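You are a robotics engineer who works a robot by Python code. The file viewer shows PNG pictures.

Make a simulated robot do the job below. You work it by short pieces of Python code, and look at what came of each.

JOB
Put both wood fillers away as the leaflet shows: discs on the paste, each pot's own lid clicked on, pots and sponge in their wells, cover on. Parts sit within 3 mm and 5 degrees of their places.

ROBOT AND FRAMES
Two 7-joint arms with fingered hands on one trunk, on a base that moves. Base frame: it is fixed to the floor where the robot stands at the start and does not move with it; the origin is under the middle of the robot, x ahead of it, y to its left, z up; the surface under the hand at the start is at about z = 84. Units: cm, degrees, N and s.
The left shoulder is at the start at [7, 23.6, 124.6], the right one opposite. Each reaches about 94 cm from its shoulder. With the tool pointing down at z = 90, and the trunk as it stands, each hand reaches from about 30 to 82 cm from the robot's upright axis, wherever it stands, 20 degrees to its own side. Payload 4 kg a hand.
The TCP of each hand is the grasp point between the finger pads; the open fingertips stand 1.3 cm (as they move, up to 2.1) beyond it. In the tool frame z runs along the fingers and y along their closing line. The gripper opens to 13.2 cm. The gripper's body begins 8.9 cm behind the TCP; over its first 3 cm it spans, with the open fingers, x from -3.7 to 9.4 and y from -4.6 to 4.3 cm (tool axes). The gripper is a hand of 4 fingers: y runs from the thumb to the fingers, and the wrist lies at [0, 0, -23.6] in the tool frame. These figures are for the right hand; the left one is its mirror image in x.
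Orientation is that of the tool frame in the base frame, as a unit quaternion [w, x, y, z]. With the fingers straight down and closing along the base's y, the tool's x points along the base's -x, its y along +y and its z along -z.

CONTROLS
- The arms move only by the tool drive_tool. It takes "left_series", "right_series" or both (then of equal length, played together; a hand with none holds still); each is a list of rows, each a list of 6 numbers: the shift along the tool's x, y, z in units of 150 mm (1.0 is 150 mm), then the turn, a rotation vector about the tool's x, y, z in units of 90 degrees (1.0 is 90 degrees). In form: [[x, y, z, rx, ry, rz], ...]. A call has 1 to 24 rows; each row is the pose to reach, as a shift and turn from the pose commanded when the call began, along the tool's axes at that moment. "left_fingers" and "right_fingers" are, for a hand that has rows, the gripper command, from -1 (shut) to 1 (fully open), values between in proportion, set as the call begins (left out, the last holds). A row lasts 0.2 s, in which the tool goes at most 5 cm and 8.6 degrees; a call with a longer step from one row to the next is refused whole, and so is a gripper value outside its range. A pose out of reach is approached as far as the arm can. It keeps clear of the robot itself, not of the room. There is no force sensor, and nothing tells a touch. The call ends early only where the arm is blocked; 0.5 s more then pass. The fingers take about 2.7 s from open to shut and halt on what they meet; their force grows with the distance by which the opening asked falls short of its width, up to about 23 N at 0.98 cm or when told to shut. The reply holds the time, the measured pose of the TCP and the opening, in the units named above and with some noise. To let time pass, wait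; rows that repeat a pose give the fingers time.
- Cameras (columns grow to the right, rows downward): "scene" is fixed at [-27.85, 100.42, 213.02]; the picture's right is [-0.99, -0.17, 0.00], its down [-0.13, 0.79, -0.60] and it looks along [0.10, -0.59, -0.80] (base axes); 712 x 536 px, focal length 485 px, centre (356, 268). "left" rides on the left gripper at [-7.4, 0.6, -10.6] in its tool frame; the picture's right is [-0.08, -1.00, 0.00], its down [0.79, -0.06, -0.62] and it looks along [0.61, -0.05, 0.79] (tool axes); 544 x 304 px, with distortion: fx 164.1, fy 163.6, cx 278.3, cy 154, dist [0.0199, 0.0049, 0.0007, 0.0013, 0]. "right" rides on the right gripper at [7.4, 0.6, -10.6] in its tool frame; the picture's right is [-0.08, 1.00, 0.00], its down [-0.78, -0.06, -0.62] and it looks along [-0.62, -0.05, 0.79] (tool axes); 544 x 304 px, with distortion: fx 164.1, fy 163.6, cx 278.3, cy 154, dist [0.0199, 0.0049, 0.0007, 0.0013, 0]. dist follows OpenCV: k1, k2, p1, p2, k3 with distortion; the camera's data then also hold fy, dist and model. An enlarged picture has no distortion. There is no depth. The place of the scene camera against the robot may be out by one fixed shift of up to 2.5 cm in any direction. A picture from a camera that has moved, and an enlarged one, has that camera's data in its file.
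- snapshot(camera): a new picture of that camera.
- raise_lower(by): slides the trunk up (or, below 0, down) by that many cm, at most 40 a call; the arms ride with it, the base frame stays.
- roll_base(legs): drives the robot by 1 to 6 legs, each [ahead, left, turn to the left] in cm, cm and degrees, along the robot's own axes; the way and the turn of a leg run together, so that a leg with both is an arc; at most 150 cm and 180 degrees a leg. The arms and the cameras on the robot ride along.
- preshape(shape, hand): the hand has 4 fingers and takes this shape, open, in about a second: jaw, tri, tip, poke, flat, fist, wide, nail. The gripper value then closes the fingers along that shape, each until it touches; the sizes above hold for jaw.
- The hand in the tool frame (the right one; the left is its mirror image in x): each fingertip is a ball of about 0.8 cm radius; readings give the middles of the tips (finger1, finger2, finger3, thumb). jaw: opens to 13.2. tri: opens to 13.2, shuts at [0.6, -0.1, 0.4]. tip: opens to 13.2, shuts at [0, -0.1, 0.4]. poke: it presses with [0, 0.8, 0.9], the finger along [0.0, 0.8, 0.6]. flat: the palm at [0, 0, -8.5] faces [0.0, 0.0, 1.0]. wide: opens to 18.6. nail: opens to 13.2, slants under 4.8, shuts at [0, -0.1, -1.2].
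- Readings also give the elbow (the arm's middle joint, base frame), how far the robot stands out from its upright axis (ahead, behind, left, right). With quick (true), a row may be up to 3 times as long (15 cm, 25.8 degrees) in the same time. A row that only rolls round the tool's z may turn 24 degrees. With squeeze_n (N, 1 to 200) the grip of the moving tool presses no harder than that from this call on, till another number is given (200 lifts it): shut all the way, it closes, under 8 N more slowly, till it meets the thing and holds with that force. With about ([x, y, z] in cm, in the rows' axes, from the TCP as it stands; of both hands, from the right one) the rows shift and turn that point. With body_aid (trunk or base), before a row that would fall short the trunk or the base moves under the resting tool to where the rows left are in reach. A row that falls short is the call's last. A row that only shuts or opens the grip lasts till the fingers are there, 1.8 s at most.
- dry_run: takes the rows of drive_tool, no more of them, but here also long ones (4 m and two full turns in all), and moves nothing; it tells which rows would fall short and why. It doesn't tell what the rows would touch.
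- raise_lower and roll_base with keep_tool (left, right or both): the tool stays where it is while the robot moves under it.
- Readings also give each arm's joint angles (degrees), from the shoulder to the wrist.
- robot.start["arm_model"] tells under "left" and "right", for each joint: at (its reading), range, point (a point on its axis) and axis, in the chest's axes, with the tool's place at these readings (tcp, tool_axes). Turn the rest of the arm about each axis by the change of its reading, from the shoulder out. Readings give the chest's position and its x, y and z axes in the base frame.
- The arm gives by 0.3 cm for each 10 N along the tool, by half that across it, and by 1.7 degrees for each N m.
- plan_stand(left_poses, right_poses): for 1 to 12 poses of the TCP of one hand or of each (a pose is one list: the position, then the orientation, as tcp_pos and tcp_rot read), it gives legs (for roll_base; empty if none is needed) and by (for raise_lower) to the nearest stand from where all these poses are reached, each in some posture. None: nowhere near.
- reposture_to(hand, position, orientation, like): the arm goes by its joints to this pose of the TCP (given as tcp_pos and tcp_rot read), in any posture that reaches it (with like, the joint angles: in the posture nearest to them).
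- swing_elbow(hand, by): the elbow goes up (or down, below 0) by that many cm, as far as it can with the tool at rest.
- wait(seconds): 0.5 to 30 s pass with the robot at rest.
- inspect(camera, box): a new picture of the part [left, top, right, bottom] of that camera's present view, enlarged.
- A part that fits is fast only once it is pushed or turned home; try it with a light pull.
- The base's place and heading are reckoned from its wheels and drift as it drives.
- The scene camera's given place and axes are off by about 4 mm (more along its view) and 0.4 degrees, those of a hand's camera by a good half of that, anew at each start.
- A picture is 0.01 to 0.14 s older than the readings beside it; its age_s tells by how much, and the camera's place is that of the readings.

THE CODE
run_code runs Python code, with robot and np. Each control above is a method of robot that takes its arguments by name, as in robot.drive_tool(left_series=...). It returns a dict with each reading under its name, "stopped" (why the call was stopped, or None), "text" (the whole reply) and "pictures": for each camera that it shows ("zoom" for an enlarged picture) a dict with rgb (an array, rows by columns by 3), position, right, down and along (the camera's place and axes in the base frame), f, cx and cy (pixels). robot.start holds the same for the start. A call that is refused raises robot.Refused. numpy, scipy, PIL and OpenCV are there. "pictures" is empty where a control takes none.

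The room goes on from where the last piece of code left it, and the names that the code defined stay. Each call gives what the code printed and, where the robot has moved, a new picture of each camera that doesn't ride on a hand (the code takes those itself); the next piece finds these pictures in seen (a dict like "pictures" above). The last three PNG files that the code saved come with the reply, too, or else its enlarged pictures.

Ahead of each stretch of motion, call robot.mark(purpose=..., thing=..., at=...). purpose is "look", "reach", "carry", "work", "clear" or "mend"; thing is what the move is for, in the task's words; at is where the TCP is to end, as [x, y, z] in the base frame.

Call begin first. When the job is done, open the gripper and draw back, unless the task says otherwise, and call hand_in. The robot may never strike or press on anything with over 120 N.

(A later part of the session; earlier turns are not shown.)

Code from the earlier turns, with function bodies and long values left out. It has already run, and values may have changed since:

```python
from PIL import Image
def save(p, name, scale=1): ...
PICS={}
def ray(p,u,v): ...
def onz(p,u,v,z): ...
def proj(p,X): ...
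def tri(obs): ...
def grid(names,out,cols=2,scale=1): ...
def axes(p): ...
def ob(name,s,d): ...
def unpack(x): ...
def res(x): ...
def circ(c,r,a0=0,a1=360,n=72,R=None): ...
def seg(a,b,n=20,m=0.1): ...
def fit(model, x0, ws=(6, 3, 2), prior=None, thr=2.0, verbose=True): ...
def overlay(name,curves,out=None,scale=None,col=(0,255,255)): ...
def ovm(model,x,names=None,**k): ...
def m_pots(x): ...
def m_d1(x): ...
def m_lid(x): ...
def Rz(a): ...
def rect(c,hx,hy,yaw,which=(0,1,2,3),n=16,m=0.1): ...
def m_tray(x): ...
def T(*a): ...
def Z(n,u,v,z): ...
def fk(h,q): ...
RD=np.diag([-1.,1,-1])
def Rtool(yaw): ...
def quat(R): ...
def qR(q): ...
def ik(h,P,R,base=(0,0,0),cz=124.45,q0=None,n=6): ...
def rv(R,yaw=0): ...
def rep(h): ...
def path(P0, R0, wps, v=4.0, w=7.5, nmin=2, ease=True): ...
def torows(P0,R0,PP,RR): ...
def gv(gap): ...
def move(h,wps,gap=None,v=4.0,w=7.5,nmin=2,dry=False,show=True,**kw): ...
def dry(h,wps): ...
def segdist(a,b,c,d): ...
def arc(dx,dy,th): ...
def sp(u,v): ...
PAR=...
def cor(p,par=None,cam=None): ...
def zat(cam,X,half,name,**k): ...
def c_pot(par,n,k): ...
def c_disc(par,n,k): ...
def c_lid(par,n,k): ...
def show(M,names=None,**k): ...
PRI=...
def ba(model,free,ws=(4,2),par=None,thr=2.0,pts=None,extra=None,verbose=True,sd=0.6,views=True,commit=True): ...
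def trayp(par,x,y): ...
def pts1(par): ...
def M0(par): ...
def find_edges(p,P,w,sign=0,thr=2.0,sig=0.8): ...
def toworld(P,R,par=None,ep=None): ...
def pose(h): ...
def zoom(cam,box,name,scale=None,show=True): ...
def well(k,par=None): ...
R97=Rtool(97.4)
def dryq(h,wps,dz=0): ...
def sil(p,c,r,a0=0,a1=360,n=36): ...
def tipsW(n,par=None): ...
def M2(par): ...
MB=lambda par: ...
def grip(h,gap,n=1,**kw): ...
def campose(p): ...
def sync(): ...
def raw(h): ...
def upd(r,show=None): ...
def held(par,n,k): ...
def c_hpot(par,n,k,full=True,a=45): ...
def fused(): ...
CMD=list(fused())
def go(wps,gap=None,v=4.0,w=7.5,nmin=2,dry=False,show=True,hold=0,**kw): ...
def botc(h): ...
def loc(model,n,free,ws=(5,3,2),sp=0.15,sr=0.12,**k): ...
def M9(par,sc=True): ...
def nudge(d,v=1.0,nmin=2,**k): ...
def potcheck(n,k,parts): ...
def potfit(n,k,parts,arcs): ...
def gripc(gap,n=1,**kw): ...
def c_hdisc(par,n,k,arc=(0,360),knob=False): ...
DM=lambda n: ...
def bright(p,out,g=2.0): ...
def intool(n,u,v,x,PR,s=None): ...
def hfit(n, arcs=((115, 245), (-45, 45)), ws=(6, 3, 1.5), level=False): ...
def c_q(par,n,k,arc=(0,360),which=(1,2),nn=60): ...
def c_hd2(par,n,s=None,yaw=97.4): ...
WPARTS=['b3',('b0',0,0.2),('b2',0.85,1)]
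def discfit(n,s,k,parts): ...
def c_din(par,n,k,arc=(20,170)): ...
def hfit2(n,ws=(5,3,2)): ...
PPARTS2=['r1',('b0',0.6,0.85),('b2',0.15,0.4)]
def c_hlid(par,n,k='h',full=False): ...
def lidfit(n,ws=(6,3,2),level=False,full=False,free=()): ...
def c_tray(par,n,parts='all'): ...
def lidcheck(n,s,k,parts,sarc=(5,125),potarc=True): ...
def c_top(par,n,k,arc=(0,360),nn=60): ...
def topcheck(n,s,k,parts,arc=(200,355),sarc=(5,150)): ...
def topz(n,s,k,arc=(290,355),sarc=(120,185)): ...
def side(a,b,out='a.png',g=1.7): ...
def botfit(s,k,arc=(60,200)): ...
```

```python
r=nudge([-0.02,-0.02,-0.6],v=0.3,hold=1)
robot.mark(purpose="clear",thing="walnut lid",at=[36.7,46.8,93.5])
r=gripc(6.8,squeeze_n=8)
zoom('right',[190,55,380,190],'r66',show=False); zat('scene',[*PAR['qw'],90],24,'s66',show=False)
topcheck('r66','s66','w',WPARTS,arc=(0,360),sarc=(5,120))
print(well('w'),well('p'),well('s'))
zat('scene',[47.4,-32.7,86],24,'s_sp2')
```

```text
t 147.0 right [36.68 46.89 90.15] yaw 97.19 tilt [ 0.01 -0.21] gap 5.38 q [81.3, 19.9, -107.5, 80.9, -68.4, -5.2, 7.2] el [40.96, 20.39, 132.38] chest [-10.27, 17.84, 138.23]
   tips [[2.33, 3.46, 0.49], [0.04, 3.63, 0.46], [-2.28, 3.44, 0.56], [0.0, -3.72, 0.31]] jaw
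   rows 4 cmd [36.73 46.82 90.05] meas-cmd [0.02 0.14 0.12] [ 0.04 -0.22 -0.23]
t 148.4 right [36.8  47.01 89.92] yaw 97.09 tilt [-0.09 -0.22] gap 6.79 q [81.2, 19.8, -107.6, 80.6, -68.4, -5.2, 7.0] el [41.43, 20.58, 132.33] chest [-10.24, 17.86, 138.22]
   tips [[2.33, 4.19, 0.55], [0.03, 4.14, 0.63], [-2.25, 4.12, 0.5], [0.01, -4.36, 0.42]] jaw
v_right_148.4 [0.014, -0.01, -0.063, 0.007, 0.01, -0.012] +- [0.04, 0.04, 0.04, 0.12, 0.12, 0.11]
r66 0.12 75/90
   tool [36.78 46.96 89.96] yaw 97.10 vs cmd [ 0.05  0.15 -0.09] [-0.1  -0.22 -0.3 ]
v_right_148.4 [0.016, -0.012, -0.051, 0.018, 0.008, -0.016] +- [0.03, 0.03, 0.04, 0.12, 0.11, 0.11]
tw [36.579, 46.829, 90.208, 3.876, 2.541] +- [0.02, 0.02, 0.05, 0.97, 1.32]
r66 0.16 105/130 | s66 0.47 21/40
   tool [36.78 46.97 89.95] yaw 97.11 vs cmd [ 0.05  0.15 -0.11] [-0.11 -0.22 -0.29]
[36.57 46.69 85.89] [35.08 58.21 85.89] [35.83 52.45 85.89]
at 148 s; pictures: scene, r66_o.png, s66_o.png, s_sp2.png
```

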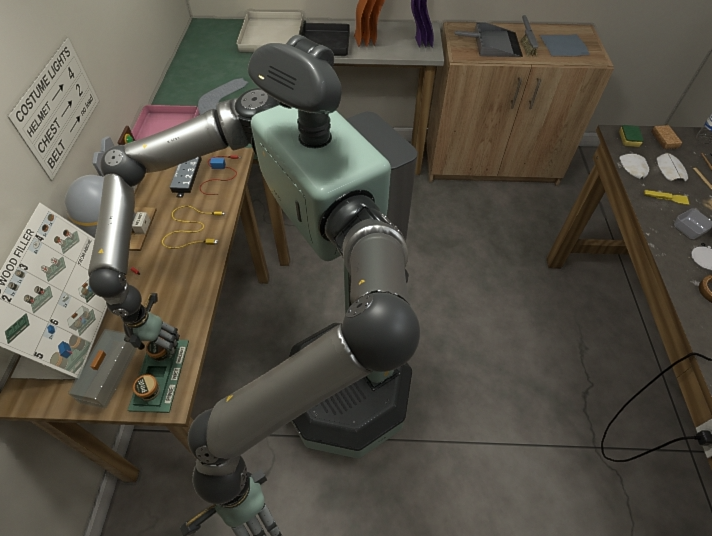

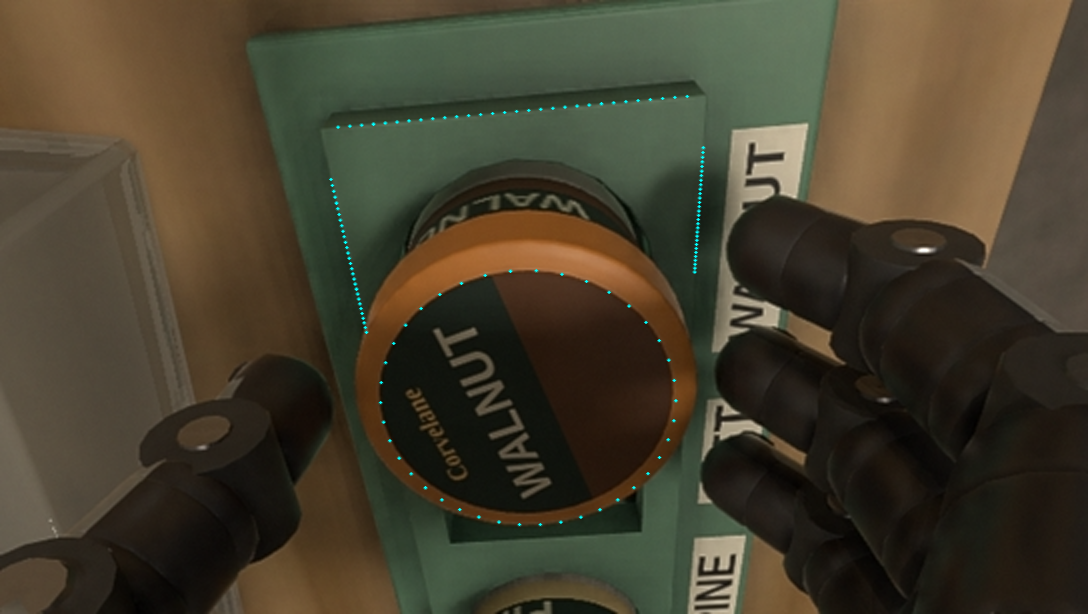

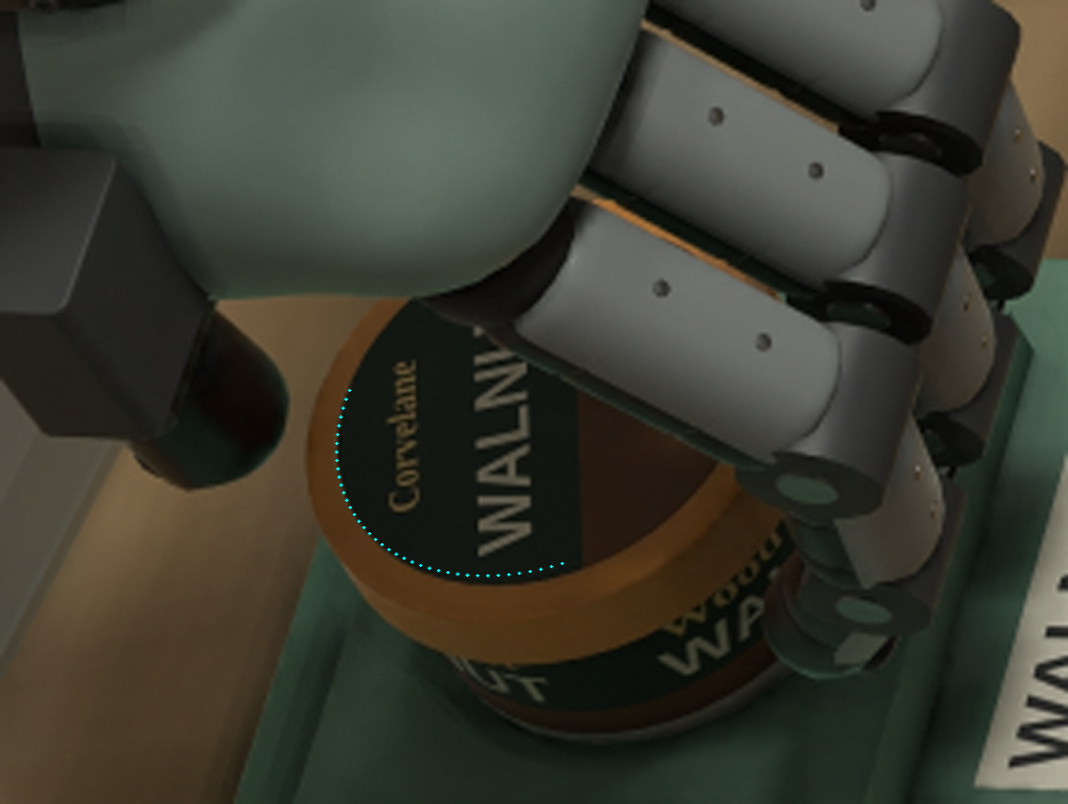

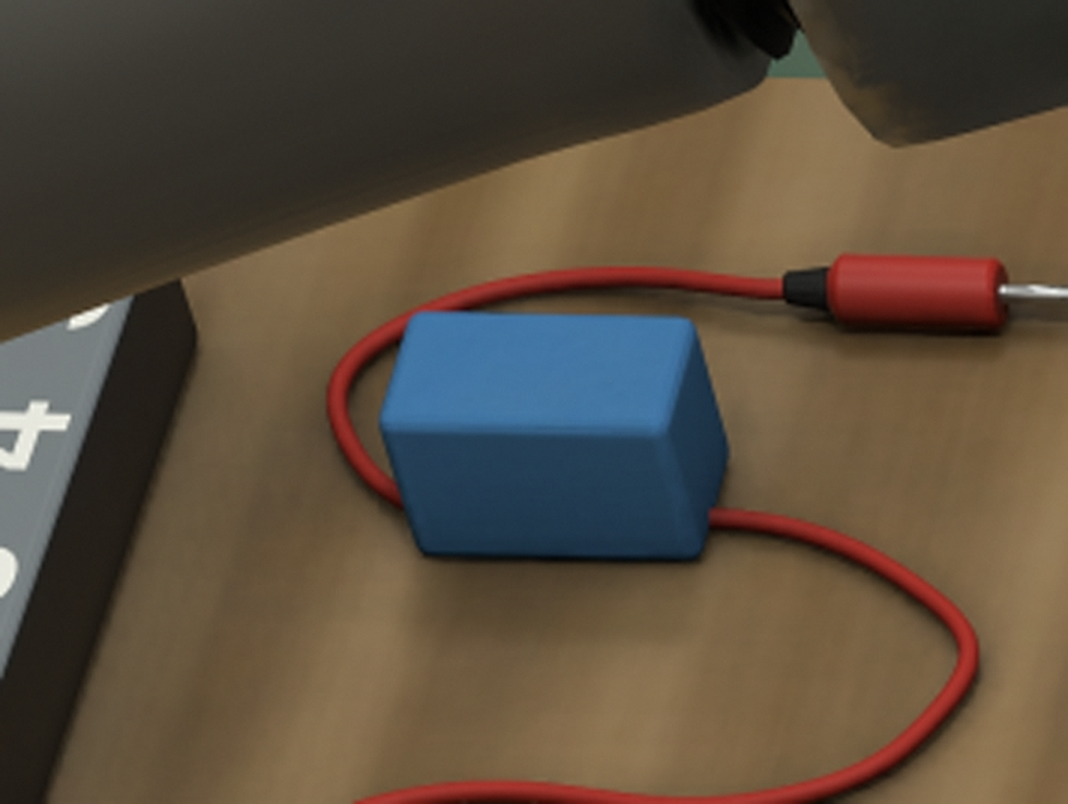

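```python
PAR['tw']=np.array([36.63,46.8,90.1,0,0])
topcheck('r66','s66','w',WPARTS,arc=(0,360),sarc=(5,120))
p=zoom('scene',[0,195,140,385],'s_leaf9',show=False)
im=Image.fromarray(np.asarray(p['rgb']).astype(np.uint8)); print(im.size)
p=zoom('scene',[10,305,110,380],'s_leaf10',show=False)
im=Image.fromarray(np.asarray(p['rgb']).astype(np.uint8)); im=im.resize((im.width*2,im.height*2),Image.LANCZOS); im.save('leaf10.png')
p=PICS['s_leaf9']; im=Image.fromarray(np.asarray(p['rgb']).astype(np.uint8)); im=im.resize((im.width*2,im.height*2),Image.LANCZOS); im.save('leaf9.png')
```

```text
v_right_148.4 [0.014, -0.01, -0.063, 0.007, 0.01, -0.012] +- [0.04, 0.04, 0.04, 0.12, 0.12, 0.11]
r66 0.12 75/90
   tool [36.78 46.96 89.96] yaw 97.10 vs cmd [ 0.05  0.15 -0.09] [-0.1  -0.22 -0.3 ]
v_right_148.4 [0.002, -0.003, -0.079, 0.004, 0.032, 0.018] +- [0.03, 0.03, 0.03, 0.11, 0.11, 0.1]
tw [36.606, 46.813, 90.102, -0.127, 0.014] +- [0.01, 0.01, 0.02, 0.67, 0.55]
r66 0.11 114/130 | s66 0.12 40/40
   tool [36.79 46.96 89.98] yaw 97.09 vs cmd [ 0.06  0.15 -0.08] [-0.1  -0.18 -0.31]
(712, 536)
at 148 s; pictures: s66_o.png, leaf10.png, leaf9.png
```

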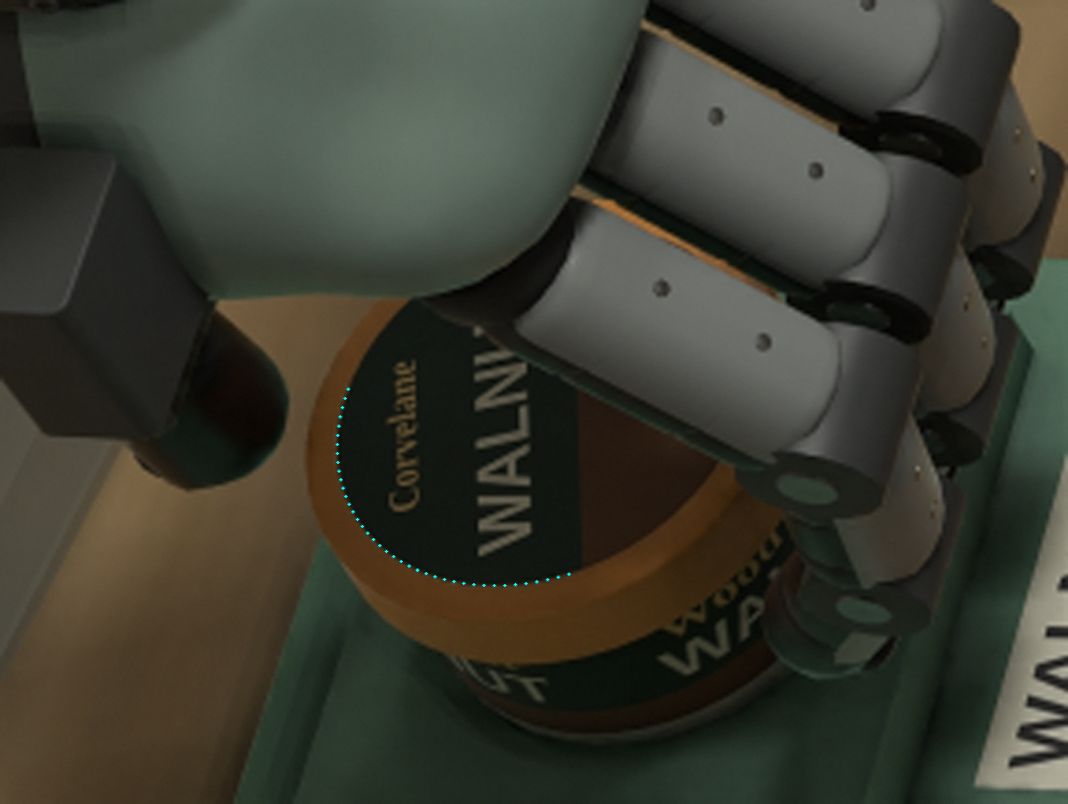

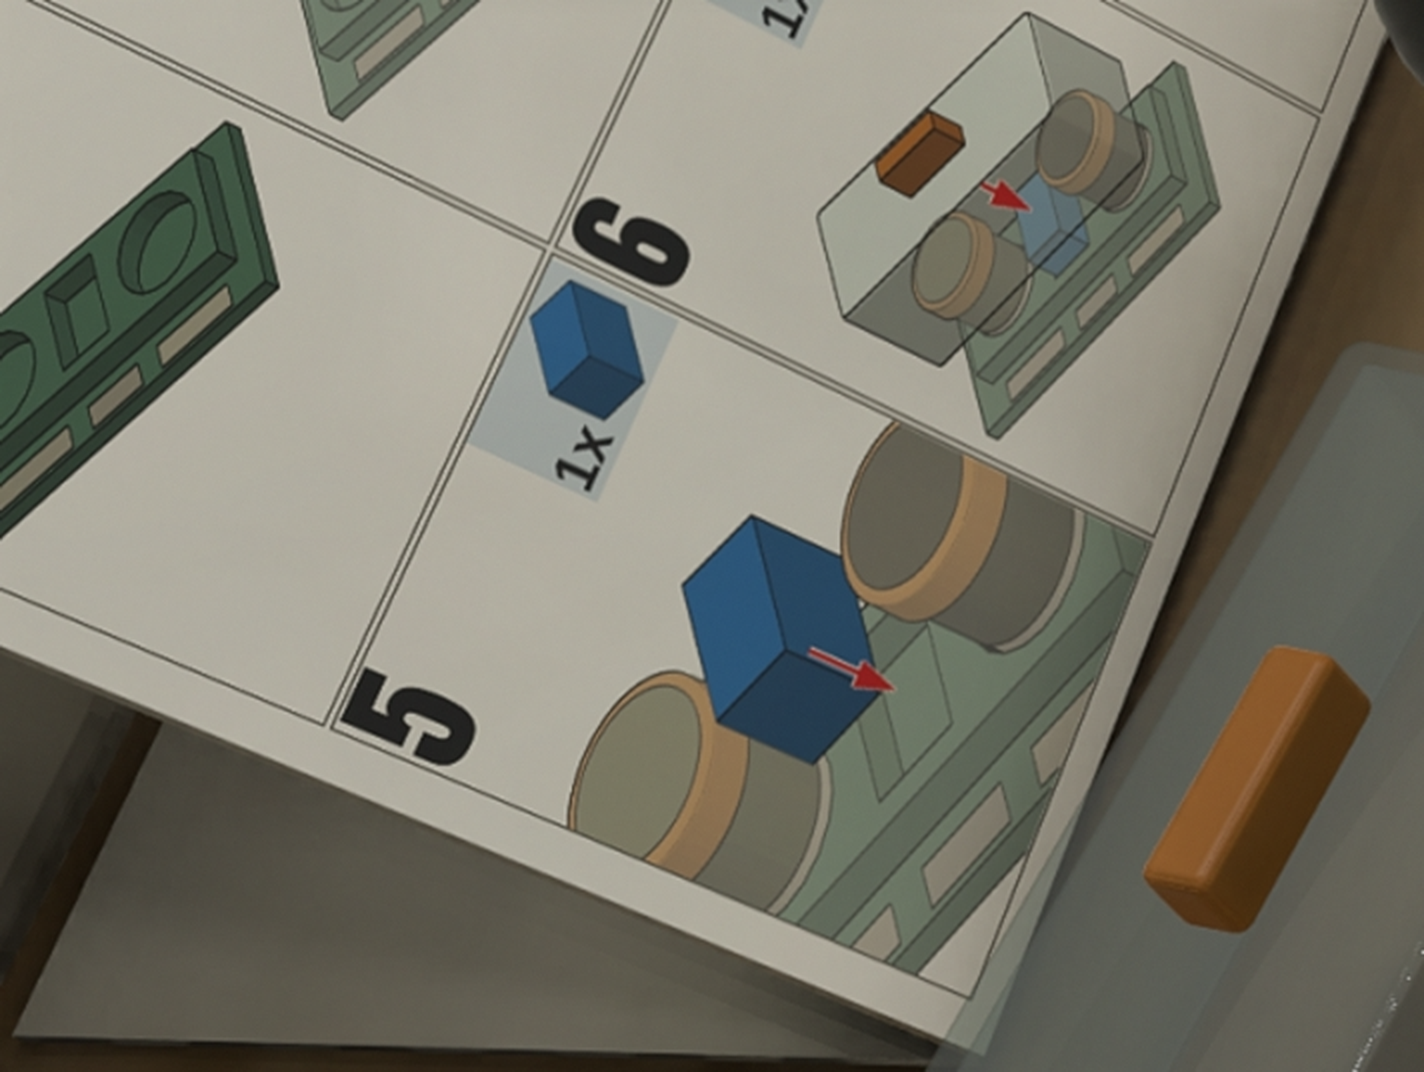

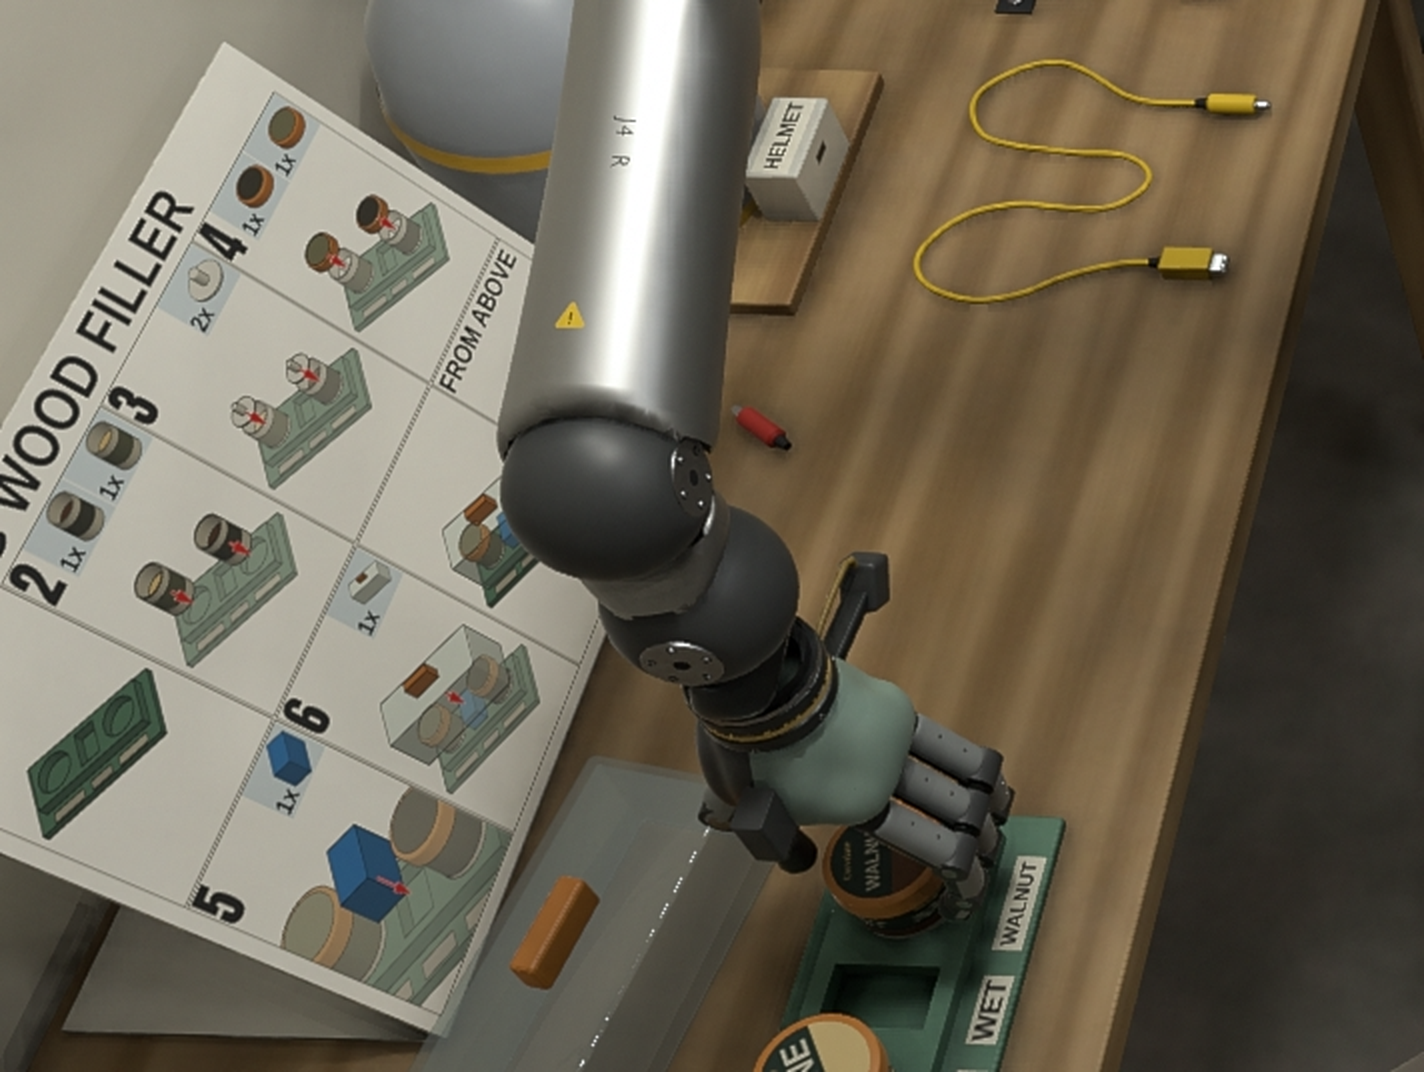

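```python
print(WPARTS,PPARTS2)
for u,v in [(410,312),(692,318),(660,436),(383,428)]: print(Z('s_sp2',u,v,87.2))
for u,v in [(420,556),(700,560),(731,455)]: print(Z('s_sp2',u,v,84.0))
wps=[(CMD[0]+[0,0,2.5],R97),(np.array([38.5,40,95.0]),R97),(np.array([45,10,95.5]),R97),(np.array([47.2,-26,94.5]),R97),(np.array([47.4,-32.5,91.5]),R97)]
go(wps,v=4.3,dry=True)
```

```text
['b3', ('b0', 0, 0.2), ('b2', 0.85, 1)] ['r1', ('b0', 0.6, 0.85), ('b2', 0.15, 0.4)]
[ 49.99 -33.73  87.2 ]
[ 45.17 -34.39  87.2 ]
[ 44.73 -31.41  87.2 ]
[ 49.44 -30.81  87.2 ]
[ 49.68 -31.15  84.  ]
[ 44.88 -31.87  84.  ]
[ 45.22 -34.54  84.  ]
22 every row is in reach
at 148 s; pictures: scene
```

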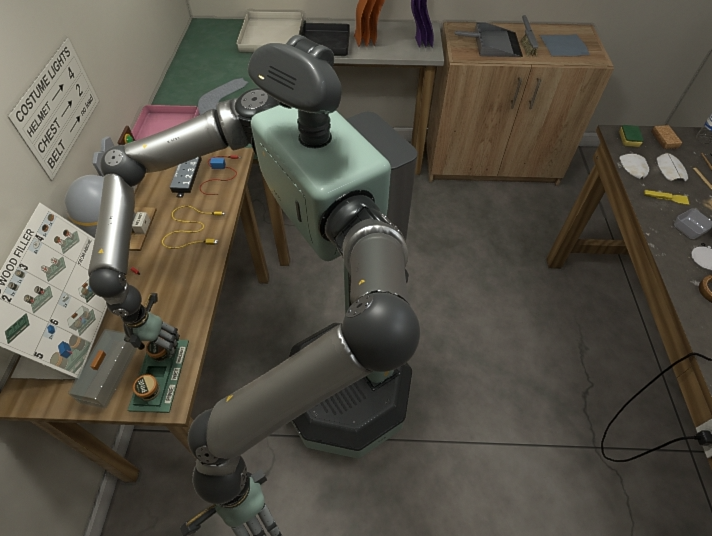

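```python
wps=[(CMD[0]+[0,0,3.0],R97),(np.array([38.0,41,95.0]),R97),(np.array([45,10,95.5]),R97),(np.array([47.2,-26,94.5]),R97),(np.array([47.4,-32.5,91.5]),R97)]
PP,RR=path(CMD[0],CMD[1],wps,4.3,7.5,2); print(np.round(PP,1))
```

```text
[[ 36.7  46.8  91.3]
 [ 36.8  46.4  93.6]
 [ 37.8  41.9  94.9]
 [ 38.8  37.8  95.1]
 [ 39.8  33.7  95.2]
 [ 40.9  29.6  95.3]
 [ 42.   25.5  95.4]
 [ 43.   21.4  95.5]
 [ 43.9  17.2  95.5]
 [ 44.6  13.1  95.5]
 [ 45.1   8.9  95.5]
 [ 45.5   4.7  95.5]
 [ 45.8   0.4  95.4]
 [ 46.1  -3.8  95.4]
 [ 46.4  -8.1  95.3]
 [ 46.6 -12.4  95.2]
 [ 46.8 -16.6  95. ]
 [ 47.  -20.7  94.8]
 [ 47.2 -24.8  94.6]
 [ 47.3 -28.7  93.7]
 [ 47.4 -31.6  92. ]
 [ 47.4 -32.5  91.5]]
at 148 s; pictures: none, as the robot has not moved
```

```python
robot.mark(purpose="reach",thing="sponge",at=[47.4,-32.7,86.9])
r=go(wps,v=4.3,hold=1)
zoom('right',[170,30,400,190],'r67'); zat('scene',[47.4,-32.7,86],24,'s67')
```

```text
t 154.0 right [ 46.88 -32.22  91.55] yaw 97.08 tilt [-0.11 -0.04] gap 6.8 q [85.0, 118.0, -118.9, 78.4, -57.4, 8.7, -91.7] el [21.96, -28.6, 137.25] chest [-10.26, 17.48, 137.84]
   tips [[2.33, 4.19, 0.55], [0.03, 4.14, 0.63], [-2.25, 4.12, 0.5], [0.01, -4.36, 0.42]] jaw
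   rows 23 cmd [ 47.4 -32.5  91.5] meas-cmd [-0.43  0.24  0.05] [-0.04 -0.05 -0.36]
at 154 s; pictures: scene, r67.png, s67.png
```

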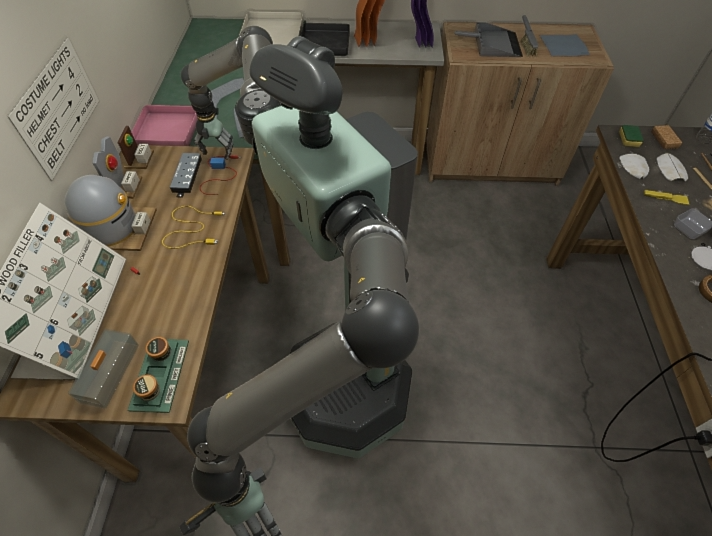

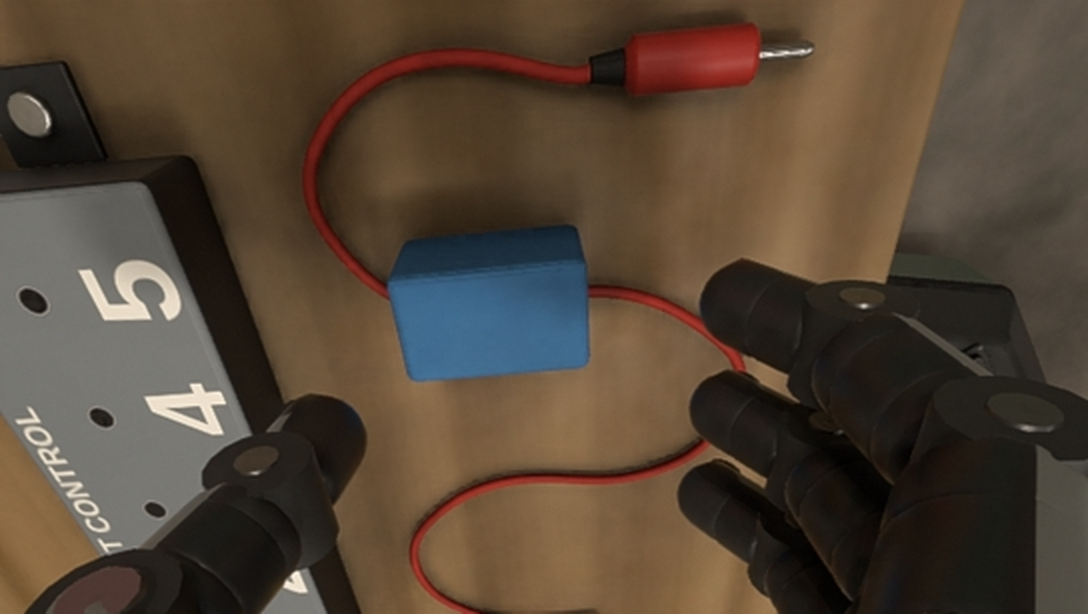

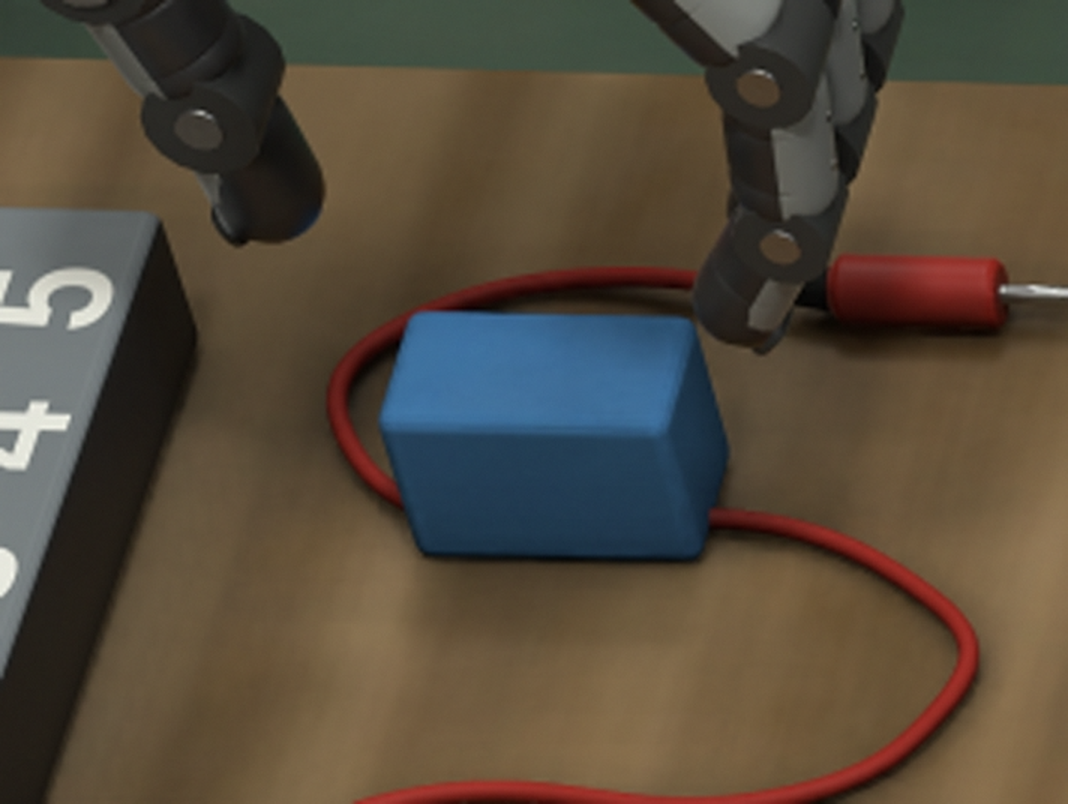

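```python
import itertools
def boxsil(cam,c,R,dims,rho,n=14,m=0.14,keep=None):
    # silhouette edges of a rounded box; returns dict key->(pts). key=(axis,s1,s2)
    h=np.array(dims)/2-rho; cl=R.T@(np.array(cam)-c); out={}
    for ax in range(3):
        a,b=[i for i in range(3) if i!=ax]
        for s1,s2 in itertools.product((1,-1),(1,-1)):
            key=(ax,s1,s2)
            v1=s1*cl[a]>h[a]+rho; v2=s2*cl[b]>h[b]+rho
            if (keep is None and v1!=v2) or (keep is not None and key in keep):
                e=np.zeros(3); e[a]=s1*h[a]; e[b]=s2*h[b]; d=np.zeros(3); d[ax]=1
                nn=np.cross(d,e-cl); nn/=np.linalg.norm(nn)
                if nn[a]*s1+nn[b]*s2<0: nn=-nn
                t=np.linspace(-1+2*m,1-2*m,n)[:,None]*(h[ax]+rho)
                out[key]=c+(e+nn*rho+t*d)@R.T
    return out
PAR['sp']=np.array([47.35,-32.75,8.0]); PAR['sdim']=np.array([4.9,2.9,3.2]); PAR['srho']=np.array([0.2]); PAR['sz']=np.array([84.0])
def sp_pose(par): return np.array([*par['sp'][:2],par['sz'][0]+par['sdim'][2]/2]),Rz(par['sp'][2])
KEEP={}
def c_sp(par,n):
    c,R=sp_pose(par); cam=cor(PICS[n],par)['position']
    if n not in KEEP: KEEP[n]=list(boxsil(cam,c,R,par['sdim'],par['srho'][0]))
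    return [(n,P,0) for P in boxsil(cam,c,R,par['sdim'],par['srho'][0],keep=KEEP[n]).values()]
print([Z('r67',u,v,87.2) for u,v in[(388,280),(588,260),(590,368),(410,382)]])
ba(lambda par:c_sp(par,'s67'),['sp','sdim'],ws=(5,3,2),views=False)
show(c_sp(PAR,'s67')+c_sp(PAR,'r67')); print(KEEP)
```

```text
[array([ 50.14, -33.78,  87.2 ]), array([ 45.35, -34.48,  87.2 ]), array([ 44.97, -31.6 ,  87.2 ]), array([ 49.78, -30.97,  87.2 ])]
sp [47.407, -32.742, 8.458] +- [0.01, 0.02, 0.54]
sdim [4.953, 2.971, 3.189] +- [0.02, 0.04, 0.03]
s67 0.15 78/84
{'s67': [(0, 1, -1), (0, -1, 1), (1, 1, 1), (1, -1, -1), (2, 1, 1), (2, -1, -1)], 'r67': [(0, 1, 1), (0, -1, -1), (1, 1, 1), (1, -1, 1), (2, 1, -1), (2, -1, -1)]}
at 154 s; pictures: s67_o.png, r67_o.png
```

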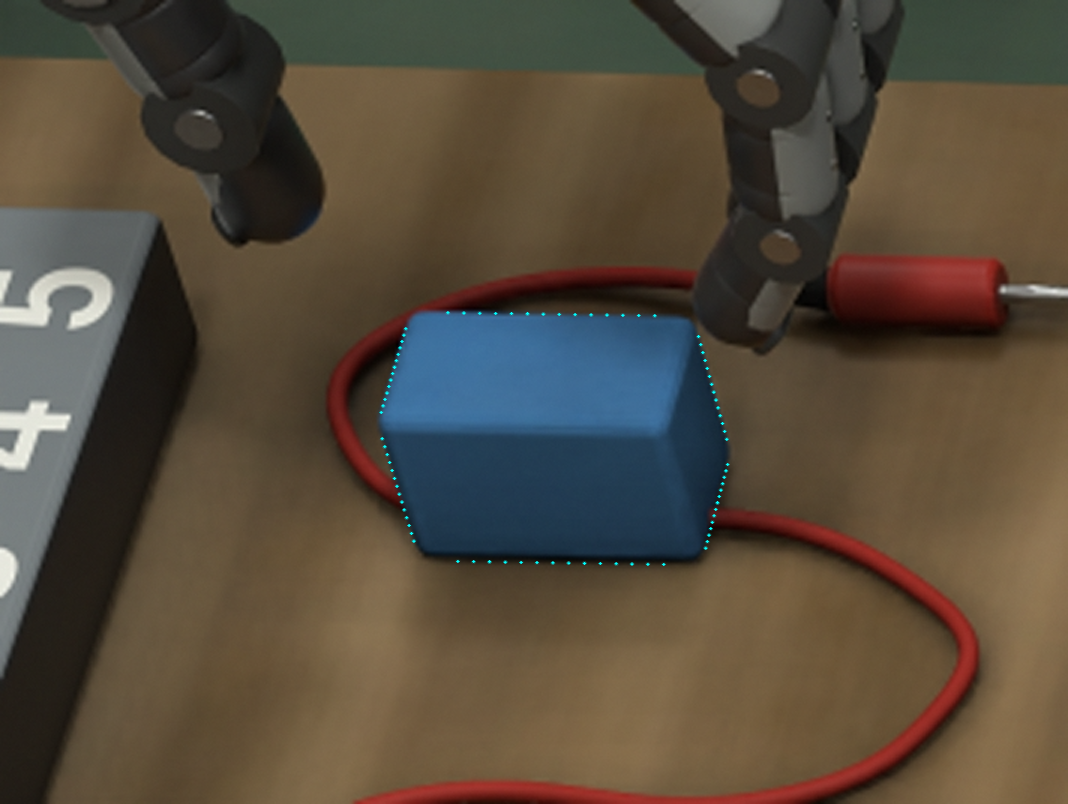

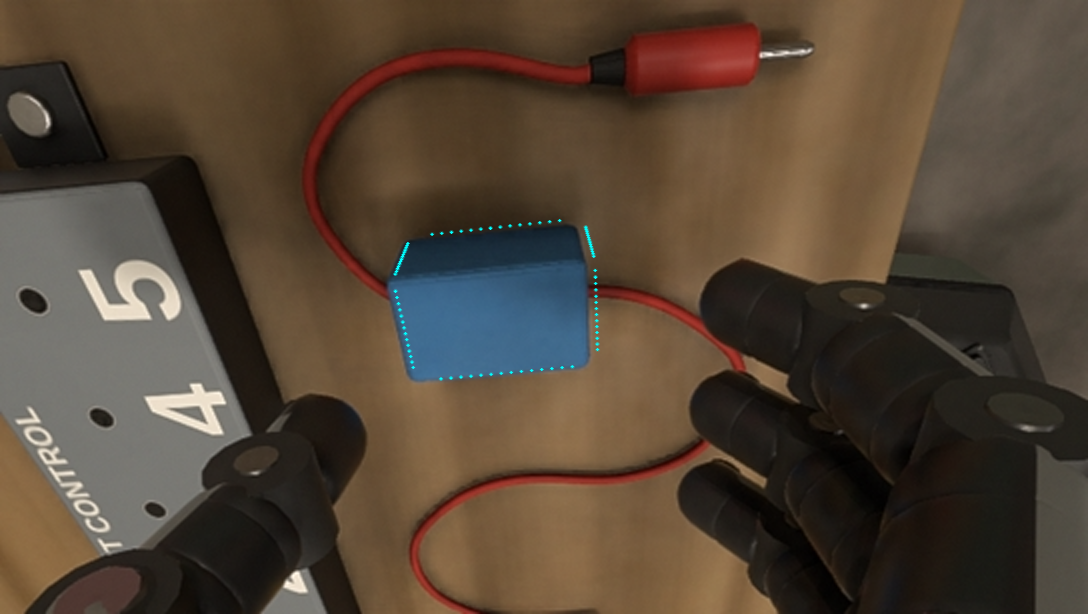

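```python
def blue(n):
    p=dict(PICS[n]); a=np.asarray(p['rgb']).astype(float); g=(a[...,2]-a[...,0])/(a.sum(2)/3+25)
    g=np.clip(128+np.clip(g,-0.25,0.55)*200,0,255); p['rgb']=np.repeat(g[...,None],3,2).astype(np.uint8)
    for k in list(p):
        if k.startswith('_') or k in('gray','g','sm'): p.pop(k)
    PICS[n+'b']=p; return n+'b'
print(list(PICS['r67']))
```

```text
['position', 'right', 'down', 'along', 'f', 'cx', 'cy', 'age_s', 'rgb', 'cam', 'reading', 'epoch', 'view', 'tcp', 'tips', '_A']
at 154 s; pictures: none, as the robot has not moved
```

```python
def blue(n):
    p=dict(PICS[n]); a=np.asarray(p['rgb']).astype(float); g=(a[...,2]-a[...,0])
    g=np.clip(110+g*1.2,0,255); p['rgb']=np.repeat(g[...,None],3,2).astype(np.uint8)
    for k in list(p):
        if k.startswith('_g'): p.pop(k)
    PICS[n+'b']=p; return n+'b'
blue('r67'); blue('s67')
key='v_'+PICS['r67']['view']; PAR[key]=np.zeros(6); PRI[key]=(np.zeros(6),[.25,.25,.1,.1,.1,.1])
M=lambda par:c_sp(par,'s67b')+c_sp(par,'r67b')
ba(M,['sp','sdim',key],ws=(7,4,2),views=False,verbose=2)
show(c_sp(PAR,'s67')+c_sp(PAR,'r67'))
P,R=held(PAR,'r67',None); c,Rs=sp_pose(PAR); top=c+[0,0,PAR['sdim'][2]/2]
print('tool',P,'vs cmd',P-CMD[0],'yaw',np.degrees(np.arctan2(-R[0,1],R[1,1])),'top in tool',R.T@(top-P), 'top-P',top-P)
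```

```text
sp [47.458, -32.842, 7.913] +- [0.01, 0.02, 0.4]
sdim [4.954, 2.927, 3.123] +- [0.01, 0.03, 0.03]
v_right_154.0 [0.144, -0.18, -0.102, 0.012, 0.004, 0.006] +- [0.03, 0.04, 0.06, 0.1, 0.1, 0.1]
s67b 0.17 82/84 | r67b 0.19 84/84
tool [ 46.75 -32.43  91.51] vs cmd [-0.65  0.07  0.01] yaw 97.08039305802086 top in tool [ 0.48 -0.65  4.39] top-P [ 0.71 -0.41 -4.39]
at 154 s; pictures: s67_o.png, r67_o.png
```

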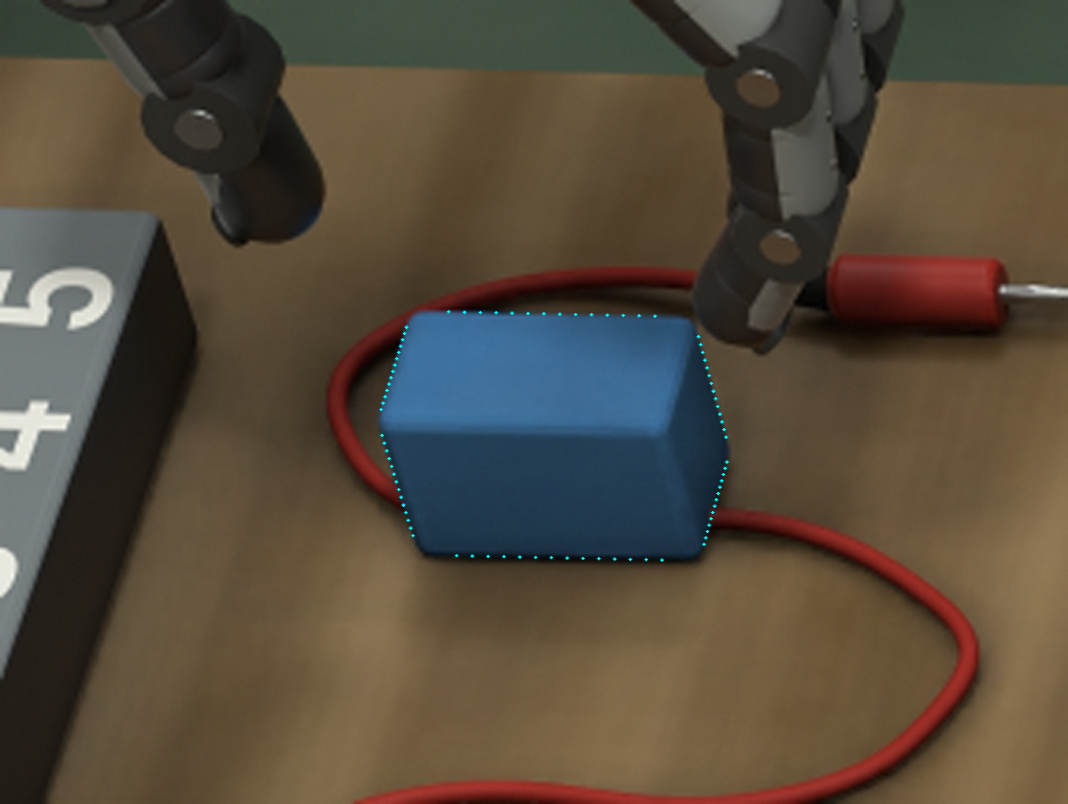

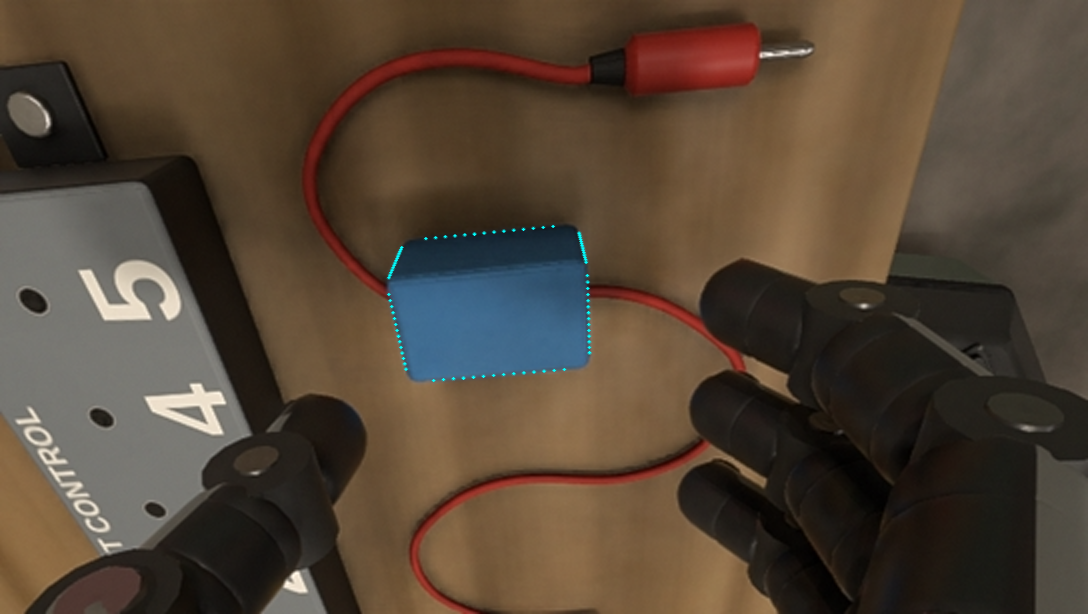

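```python
Rsp=Rtool(98.2)
d=top-P-Rsp@np.array([0.13,0.2,-0.2]); tgt=CMD[0]+d; print(d,tgt)
r=go([(tgt+[0,0,2.4],Rsp),(tgt,Rsp)],v=1.3,gap=6.0,hold=1)
zoom('right',[190,55,380,190],'r68',show=False); blue('r68')
key='v_'+PICS['r68']['view']; PAR[key]=np.array([0.14,-0.18,-0.1,0,0,0]); PRI[key]=(np.zeros(6),[.25,.25,.2,.1,.1,.1])
ba(lambda par:c_sp(par,'r68b'),[key],ws=(9,5,2),views=False,verbose=2); show(c_sp(PAR,'r68'))
P,R=held(PAR,'r68',None)
print('tool',P,'vs cmd',P-CMD[0],'yaw',np.degrees(np.arctan2(-R[0,1],R[1,1])),'top in tool',R.T@(top-P))
```

```text
[ 0.89 -0.25 -4.59] [ 48.29 -32.75  86.91]
t 155.6 right [ 48.   -32.48  86.96] yaw 97.61 tilt [ 0.1  -0.03] gap 6.04 q [90.2, 112.3, -131.5, 71.6, -50.0, 12.1, -90.9] el [24.63, -27.16, 135.22] chest [-10.19, 17.49, 137.41]
   tips [[2.3, 3.81, 0.41], [-0.02, 3.8, 0.52], [-2.36, 3.82, 0.51], [-0.05, -3.93, 0.42]] jaw
   rows 7 cmd [ 48.29 -32.75  86.91] meas-cmd [-0.26  0.2   0.03] [ 0.12 -0.01 -0.59]
v_right_155.6 [0.271, -0.251, -0.173, 0.006, 0.011, 0.006] +- [0.02, 0.03, 0.03, 0.1, 0.1, 0.1]
r68b 0.18 84/84
tool [ 47.74 -32.8   86.94] vs cmd [-0.55 -0.05  0.03] yaw 97.61439279594255 top in tool [ 0.    0.28 -0.18]
at 156 s; pictures: scene, r68_o.png
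```

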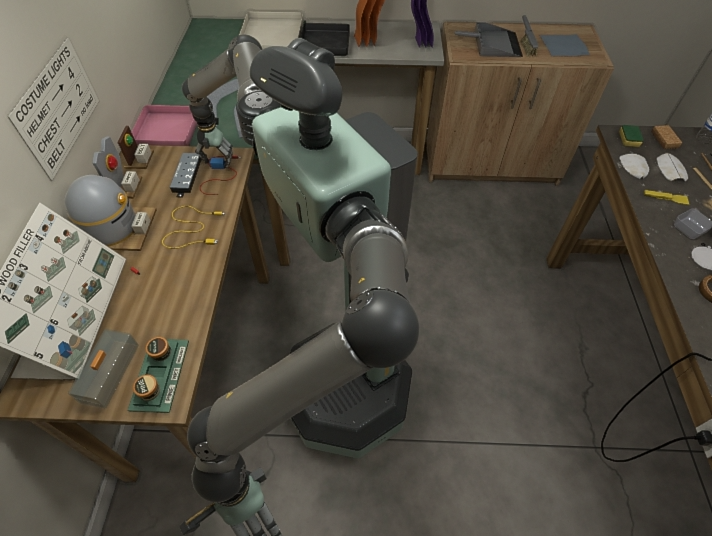

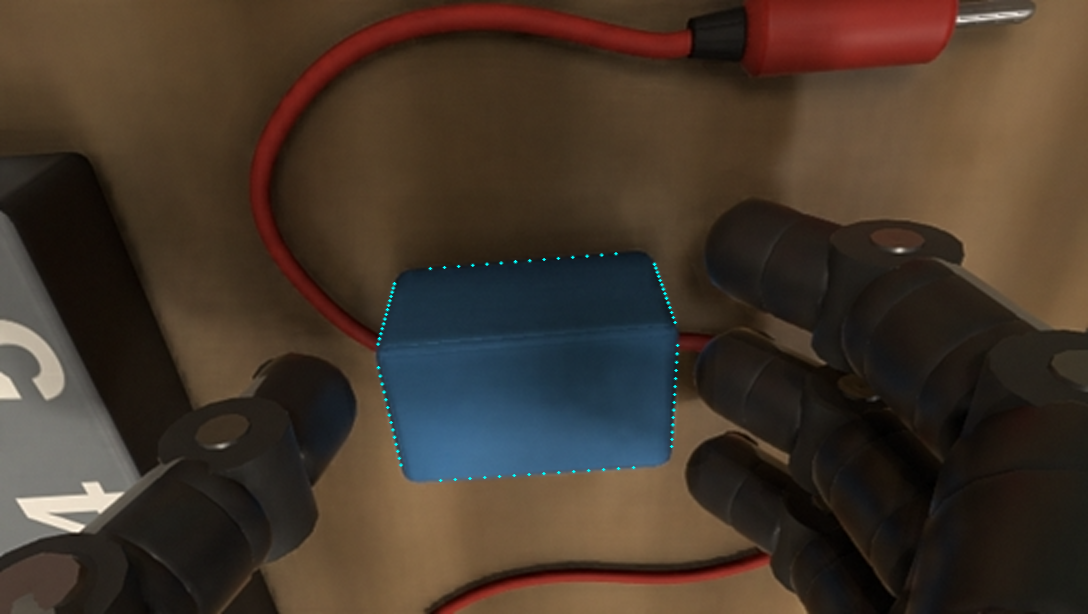

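```python
r=gripc(4.35,n=6,squeeze_n=4)
robot.mark(purpose="carry",thing="sponge",at=[36.0,52.5,87.8])
r=nudge([0,0,1.5],v=0.6)
PAR['hs']=np.array([0,0.28,-0.18,0,0,0.3])
def hsp_pose(par,n):
    c,R=held(par,n,'hs'); return c-R[:,2]*par['sdim'][2]/2,R
def c_hsp(par,n,nb=None,drop=()):
    c,R=hsp_pose(par,n); m=nb or n; cam=cor(PICS[m],par)['position']
    dims=par['sdim'][[1,0,2]]
    if ('h',m) not in KEEP: KEEP[('h',m)]=list(boxsil(cam,c,R,dims,par['srho'][0]))
    return [(m,P,0) for k,P in boxsil(cam,c,R,dims,par['srho'][0],keep=KEEP[('h',m)]).items() if k not in drop]
zoom('right',[190,55,380,190],'r69',show=False); blue('r69')
print(RD)
ba(lambda par:c_hsp(par,'r69b'),['hs'],ws=(8,4,2),views=False); show(c_hsp(PAR,'r69'))
zat('scene',[47.4,-32.7,86],24,'s69')
```

```text
t 157.5 right [ 47.97 -32.49  86.96] yaw 97.60 tilt [ 0.08 -0.03] gap 4.49 q [90.2, 112.3, -131.5, 71.6, -50.0, 12.0, -90.9] el [24.63, -27.16, 135.22] chest [-10.19, 17.48, 137.41]
   tips [[2.35, 2.88, 0.51], [-0.02, 3.25, 0.48], [-2.3, 2.96, 0.51], [-0.02, -3.16, 0.22]] jaw
t 158.6 right [ 47.76 -32.69  88.5 ] yaw 97.56 tilt [-0.12 -0.  ] gap 4.49 q [87.6, 113.8, -126.7, 73.4, -52.4, 11.3, -91.4] el [24.05, -27.51, 136.03] chest [-10.2, 17.49, 137.41]
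   tips [[2.35, 2.88, 0.51], [-0.02, 3.25, 0.48], [-2.3, 2.96, 0.51], [-0.02, -3.16, 0.22]] jaw
   rows 4 cmd [ 48.29 -32.75  88.41] meas-cmd [-0.42  0.11  0.07] [-0.05 -0.03 -0.62]
[[-1.  0.  0.]
 [ 0.  1.  0.]
 [ 0.  0. -1.]]
hs [-0.034, 0.292, -0.212, 0.888, 1.348, -0.38] +- [0.05, 0.02, 0.03, 0.88, 1.2, 0.65]
r69b 0.12 76/84
at 159 s; pictures: scene, r69_o.png, s69.png
```

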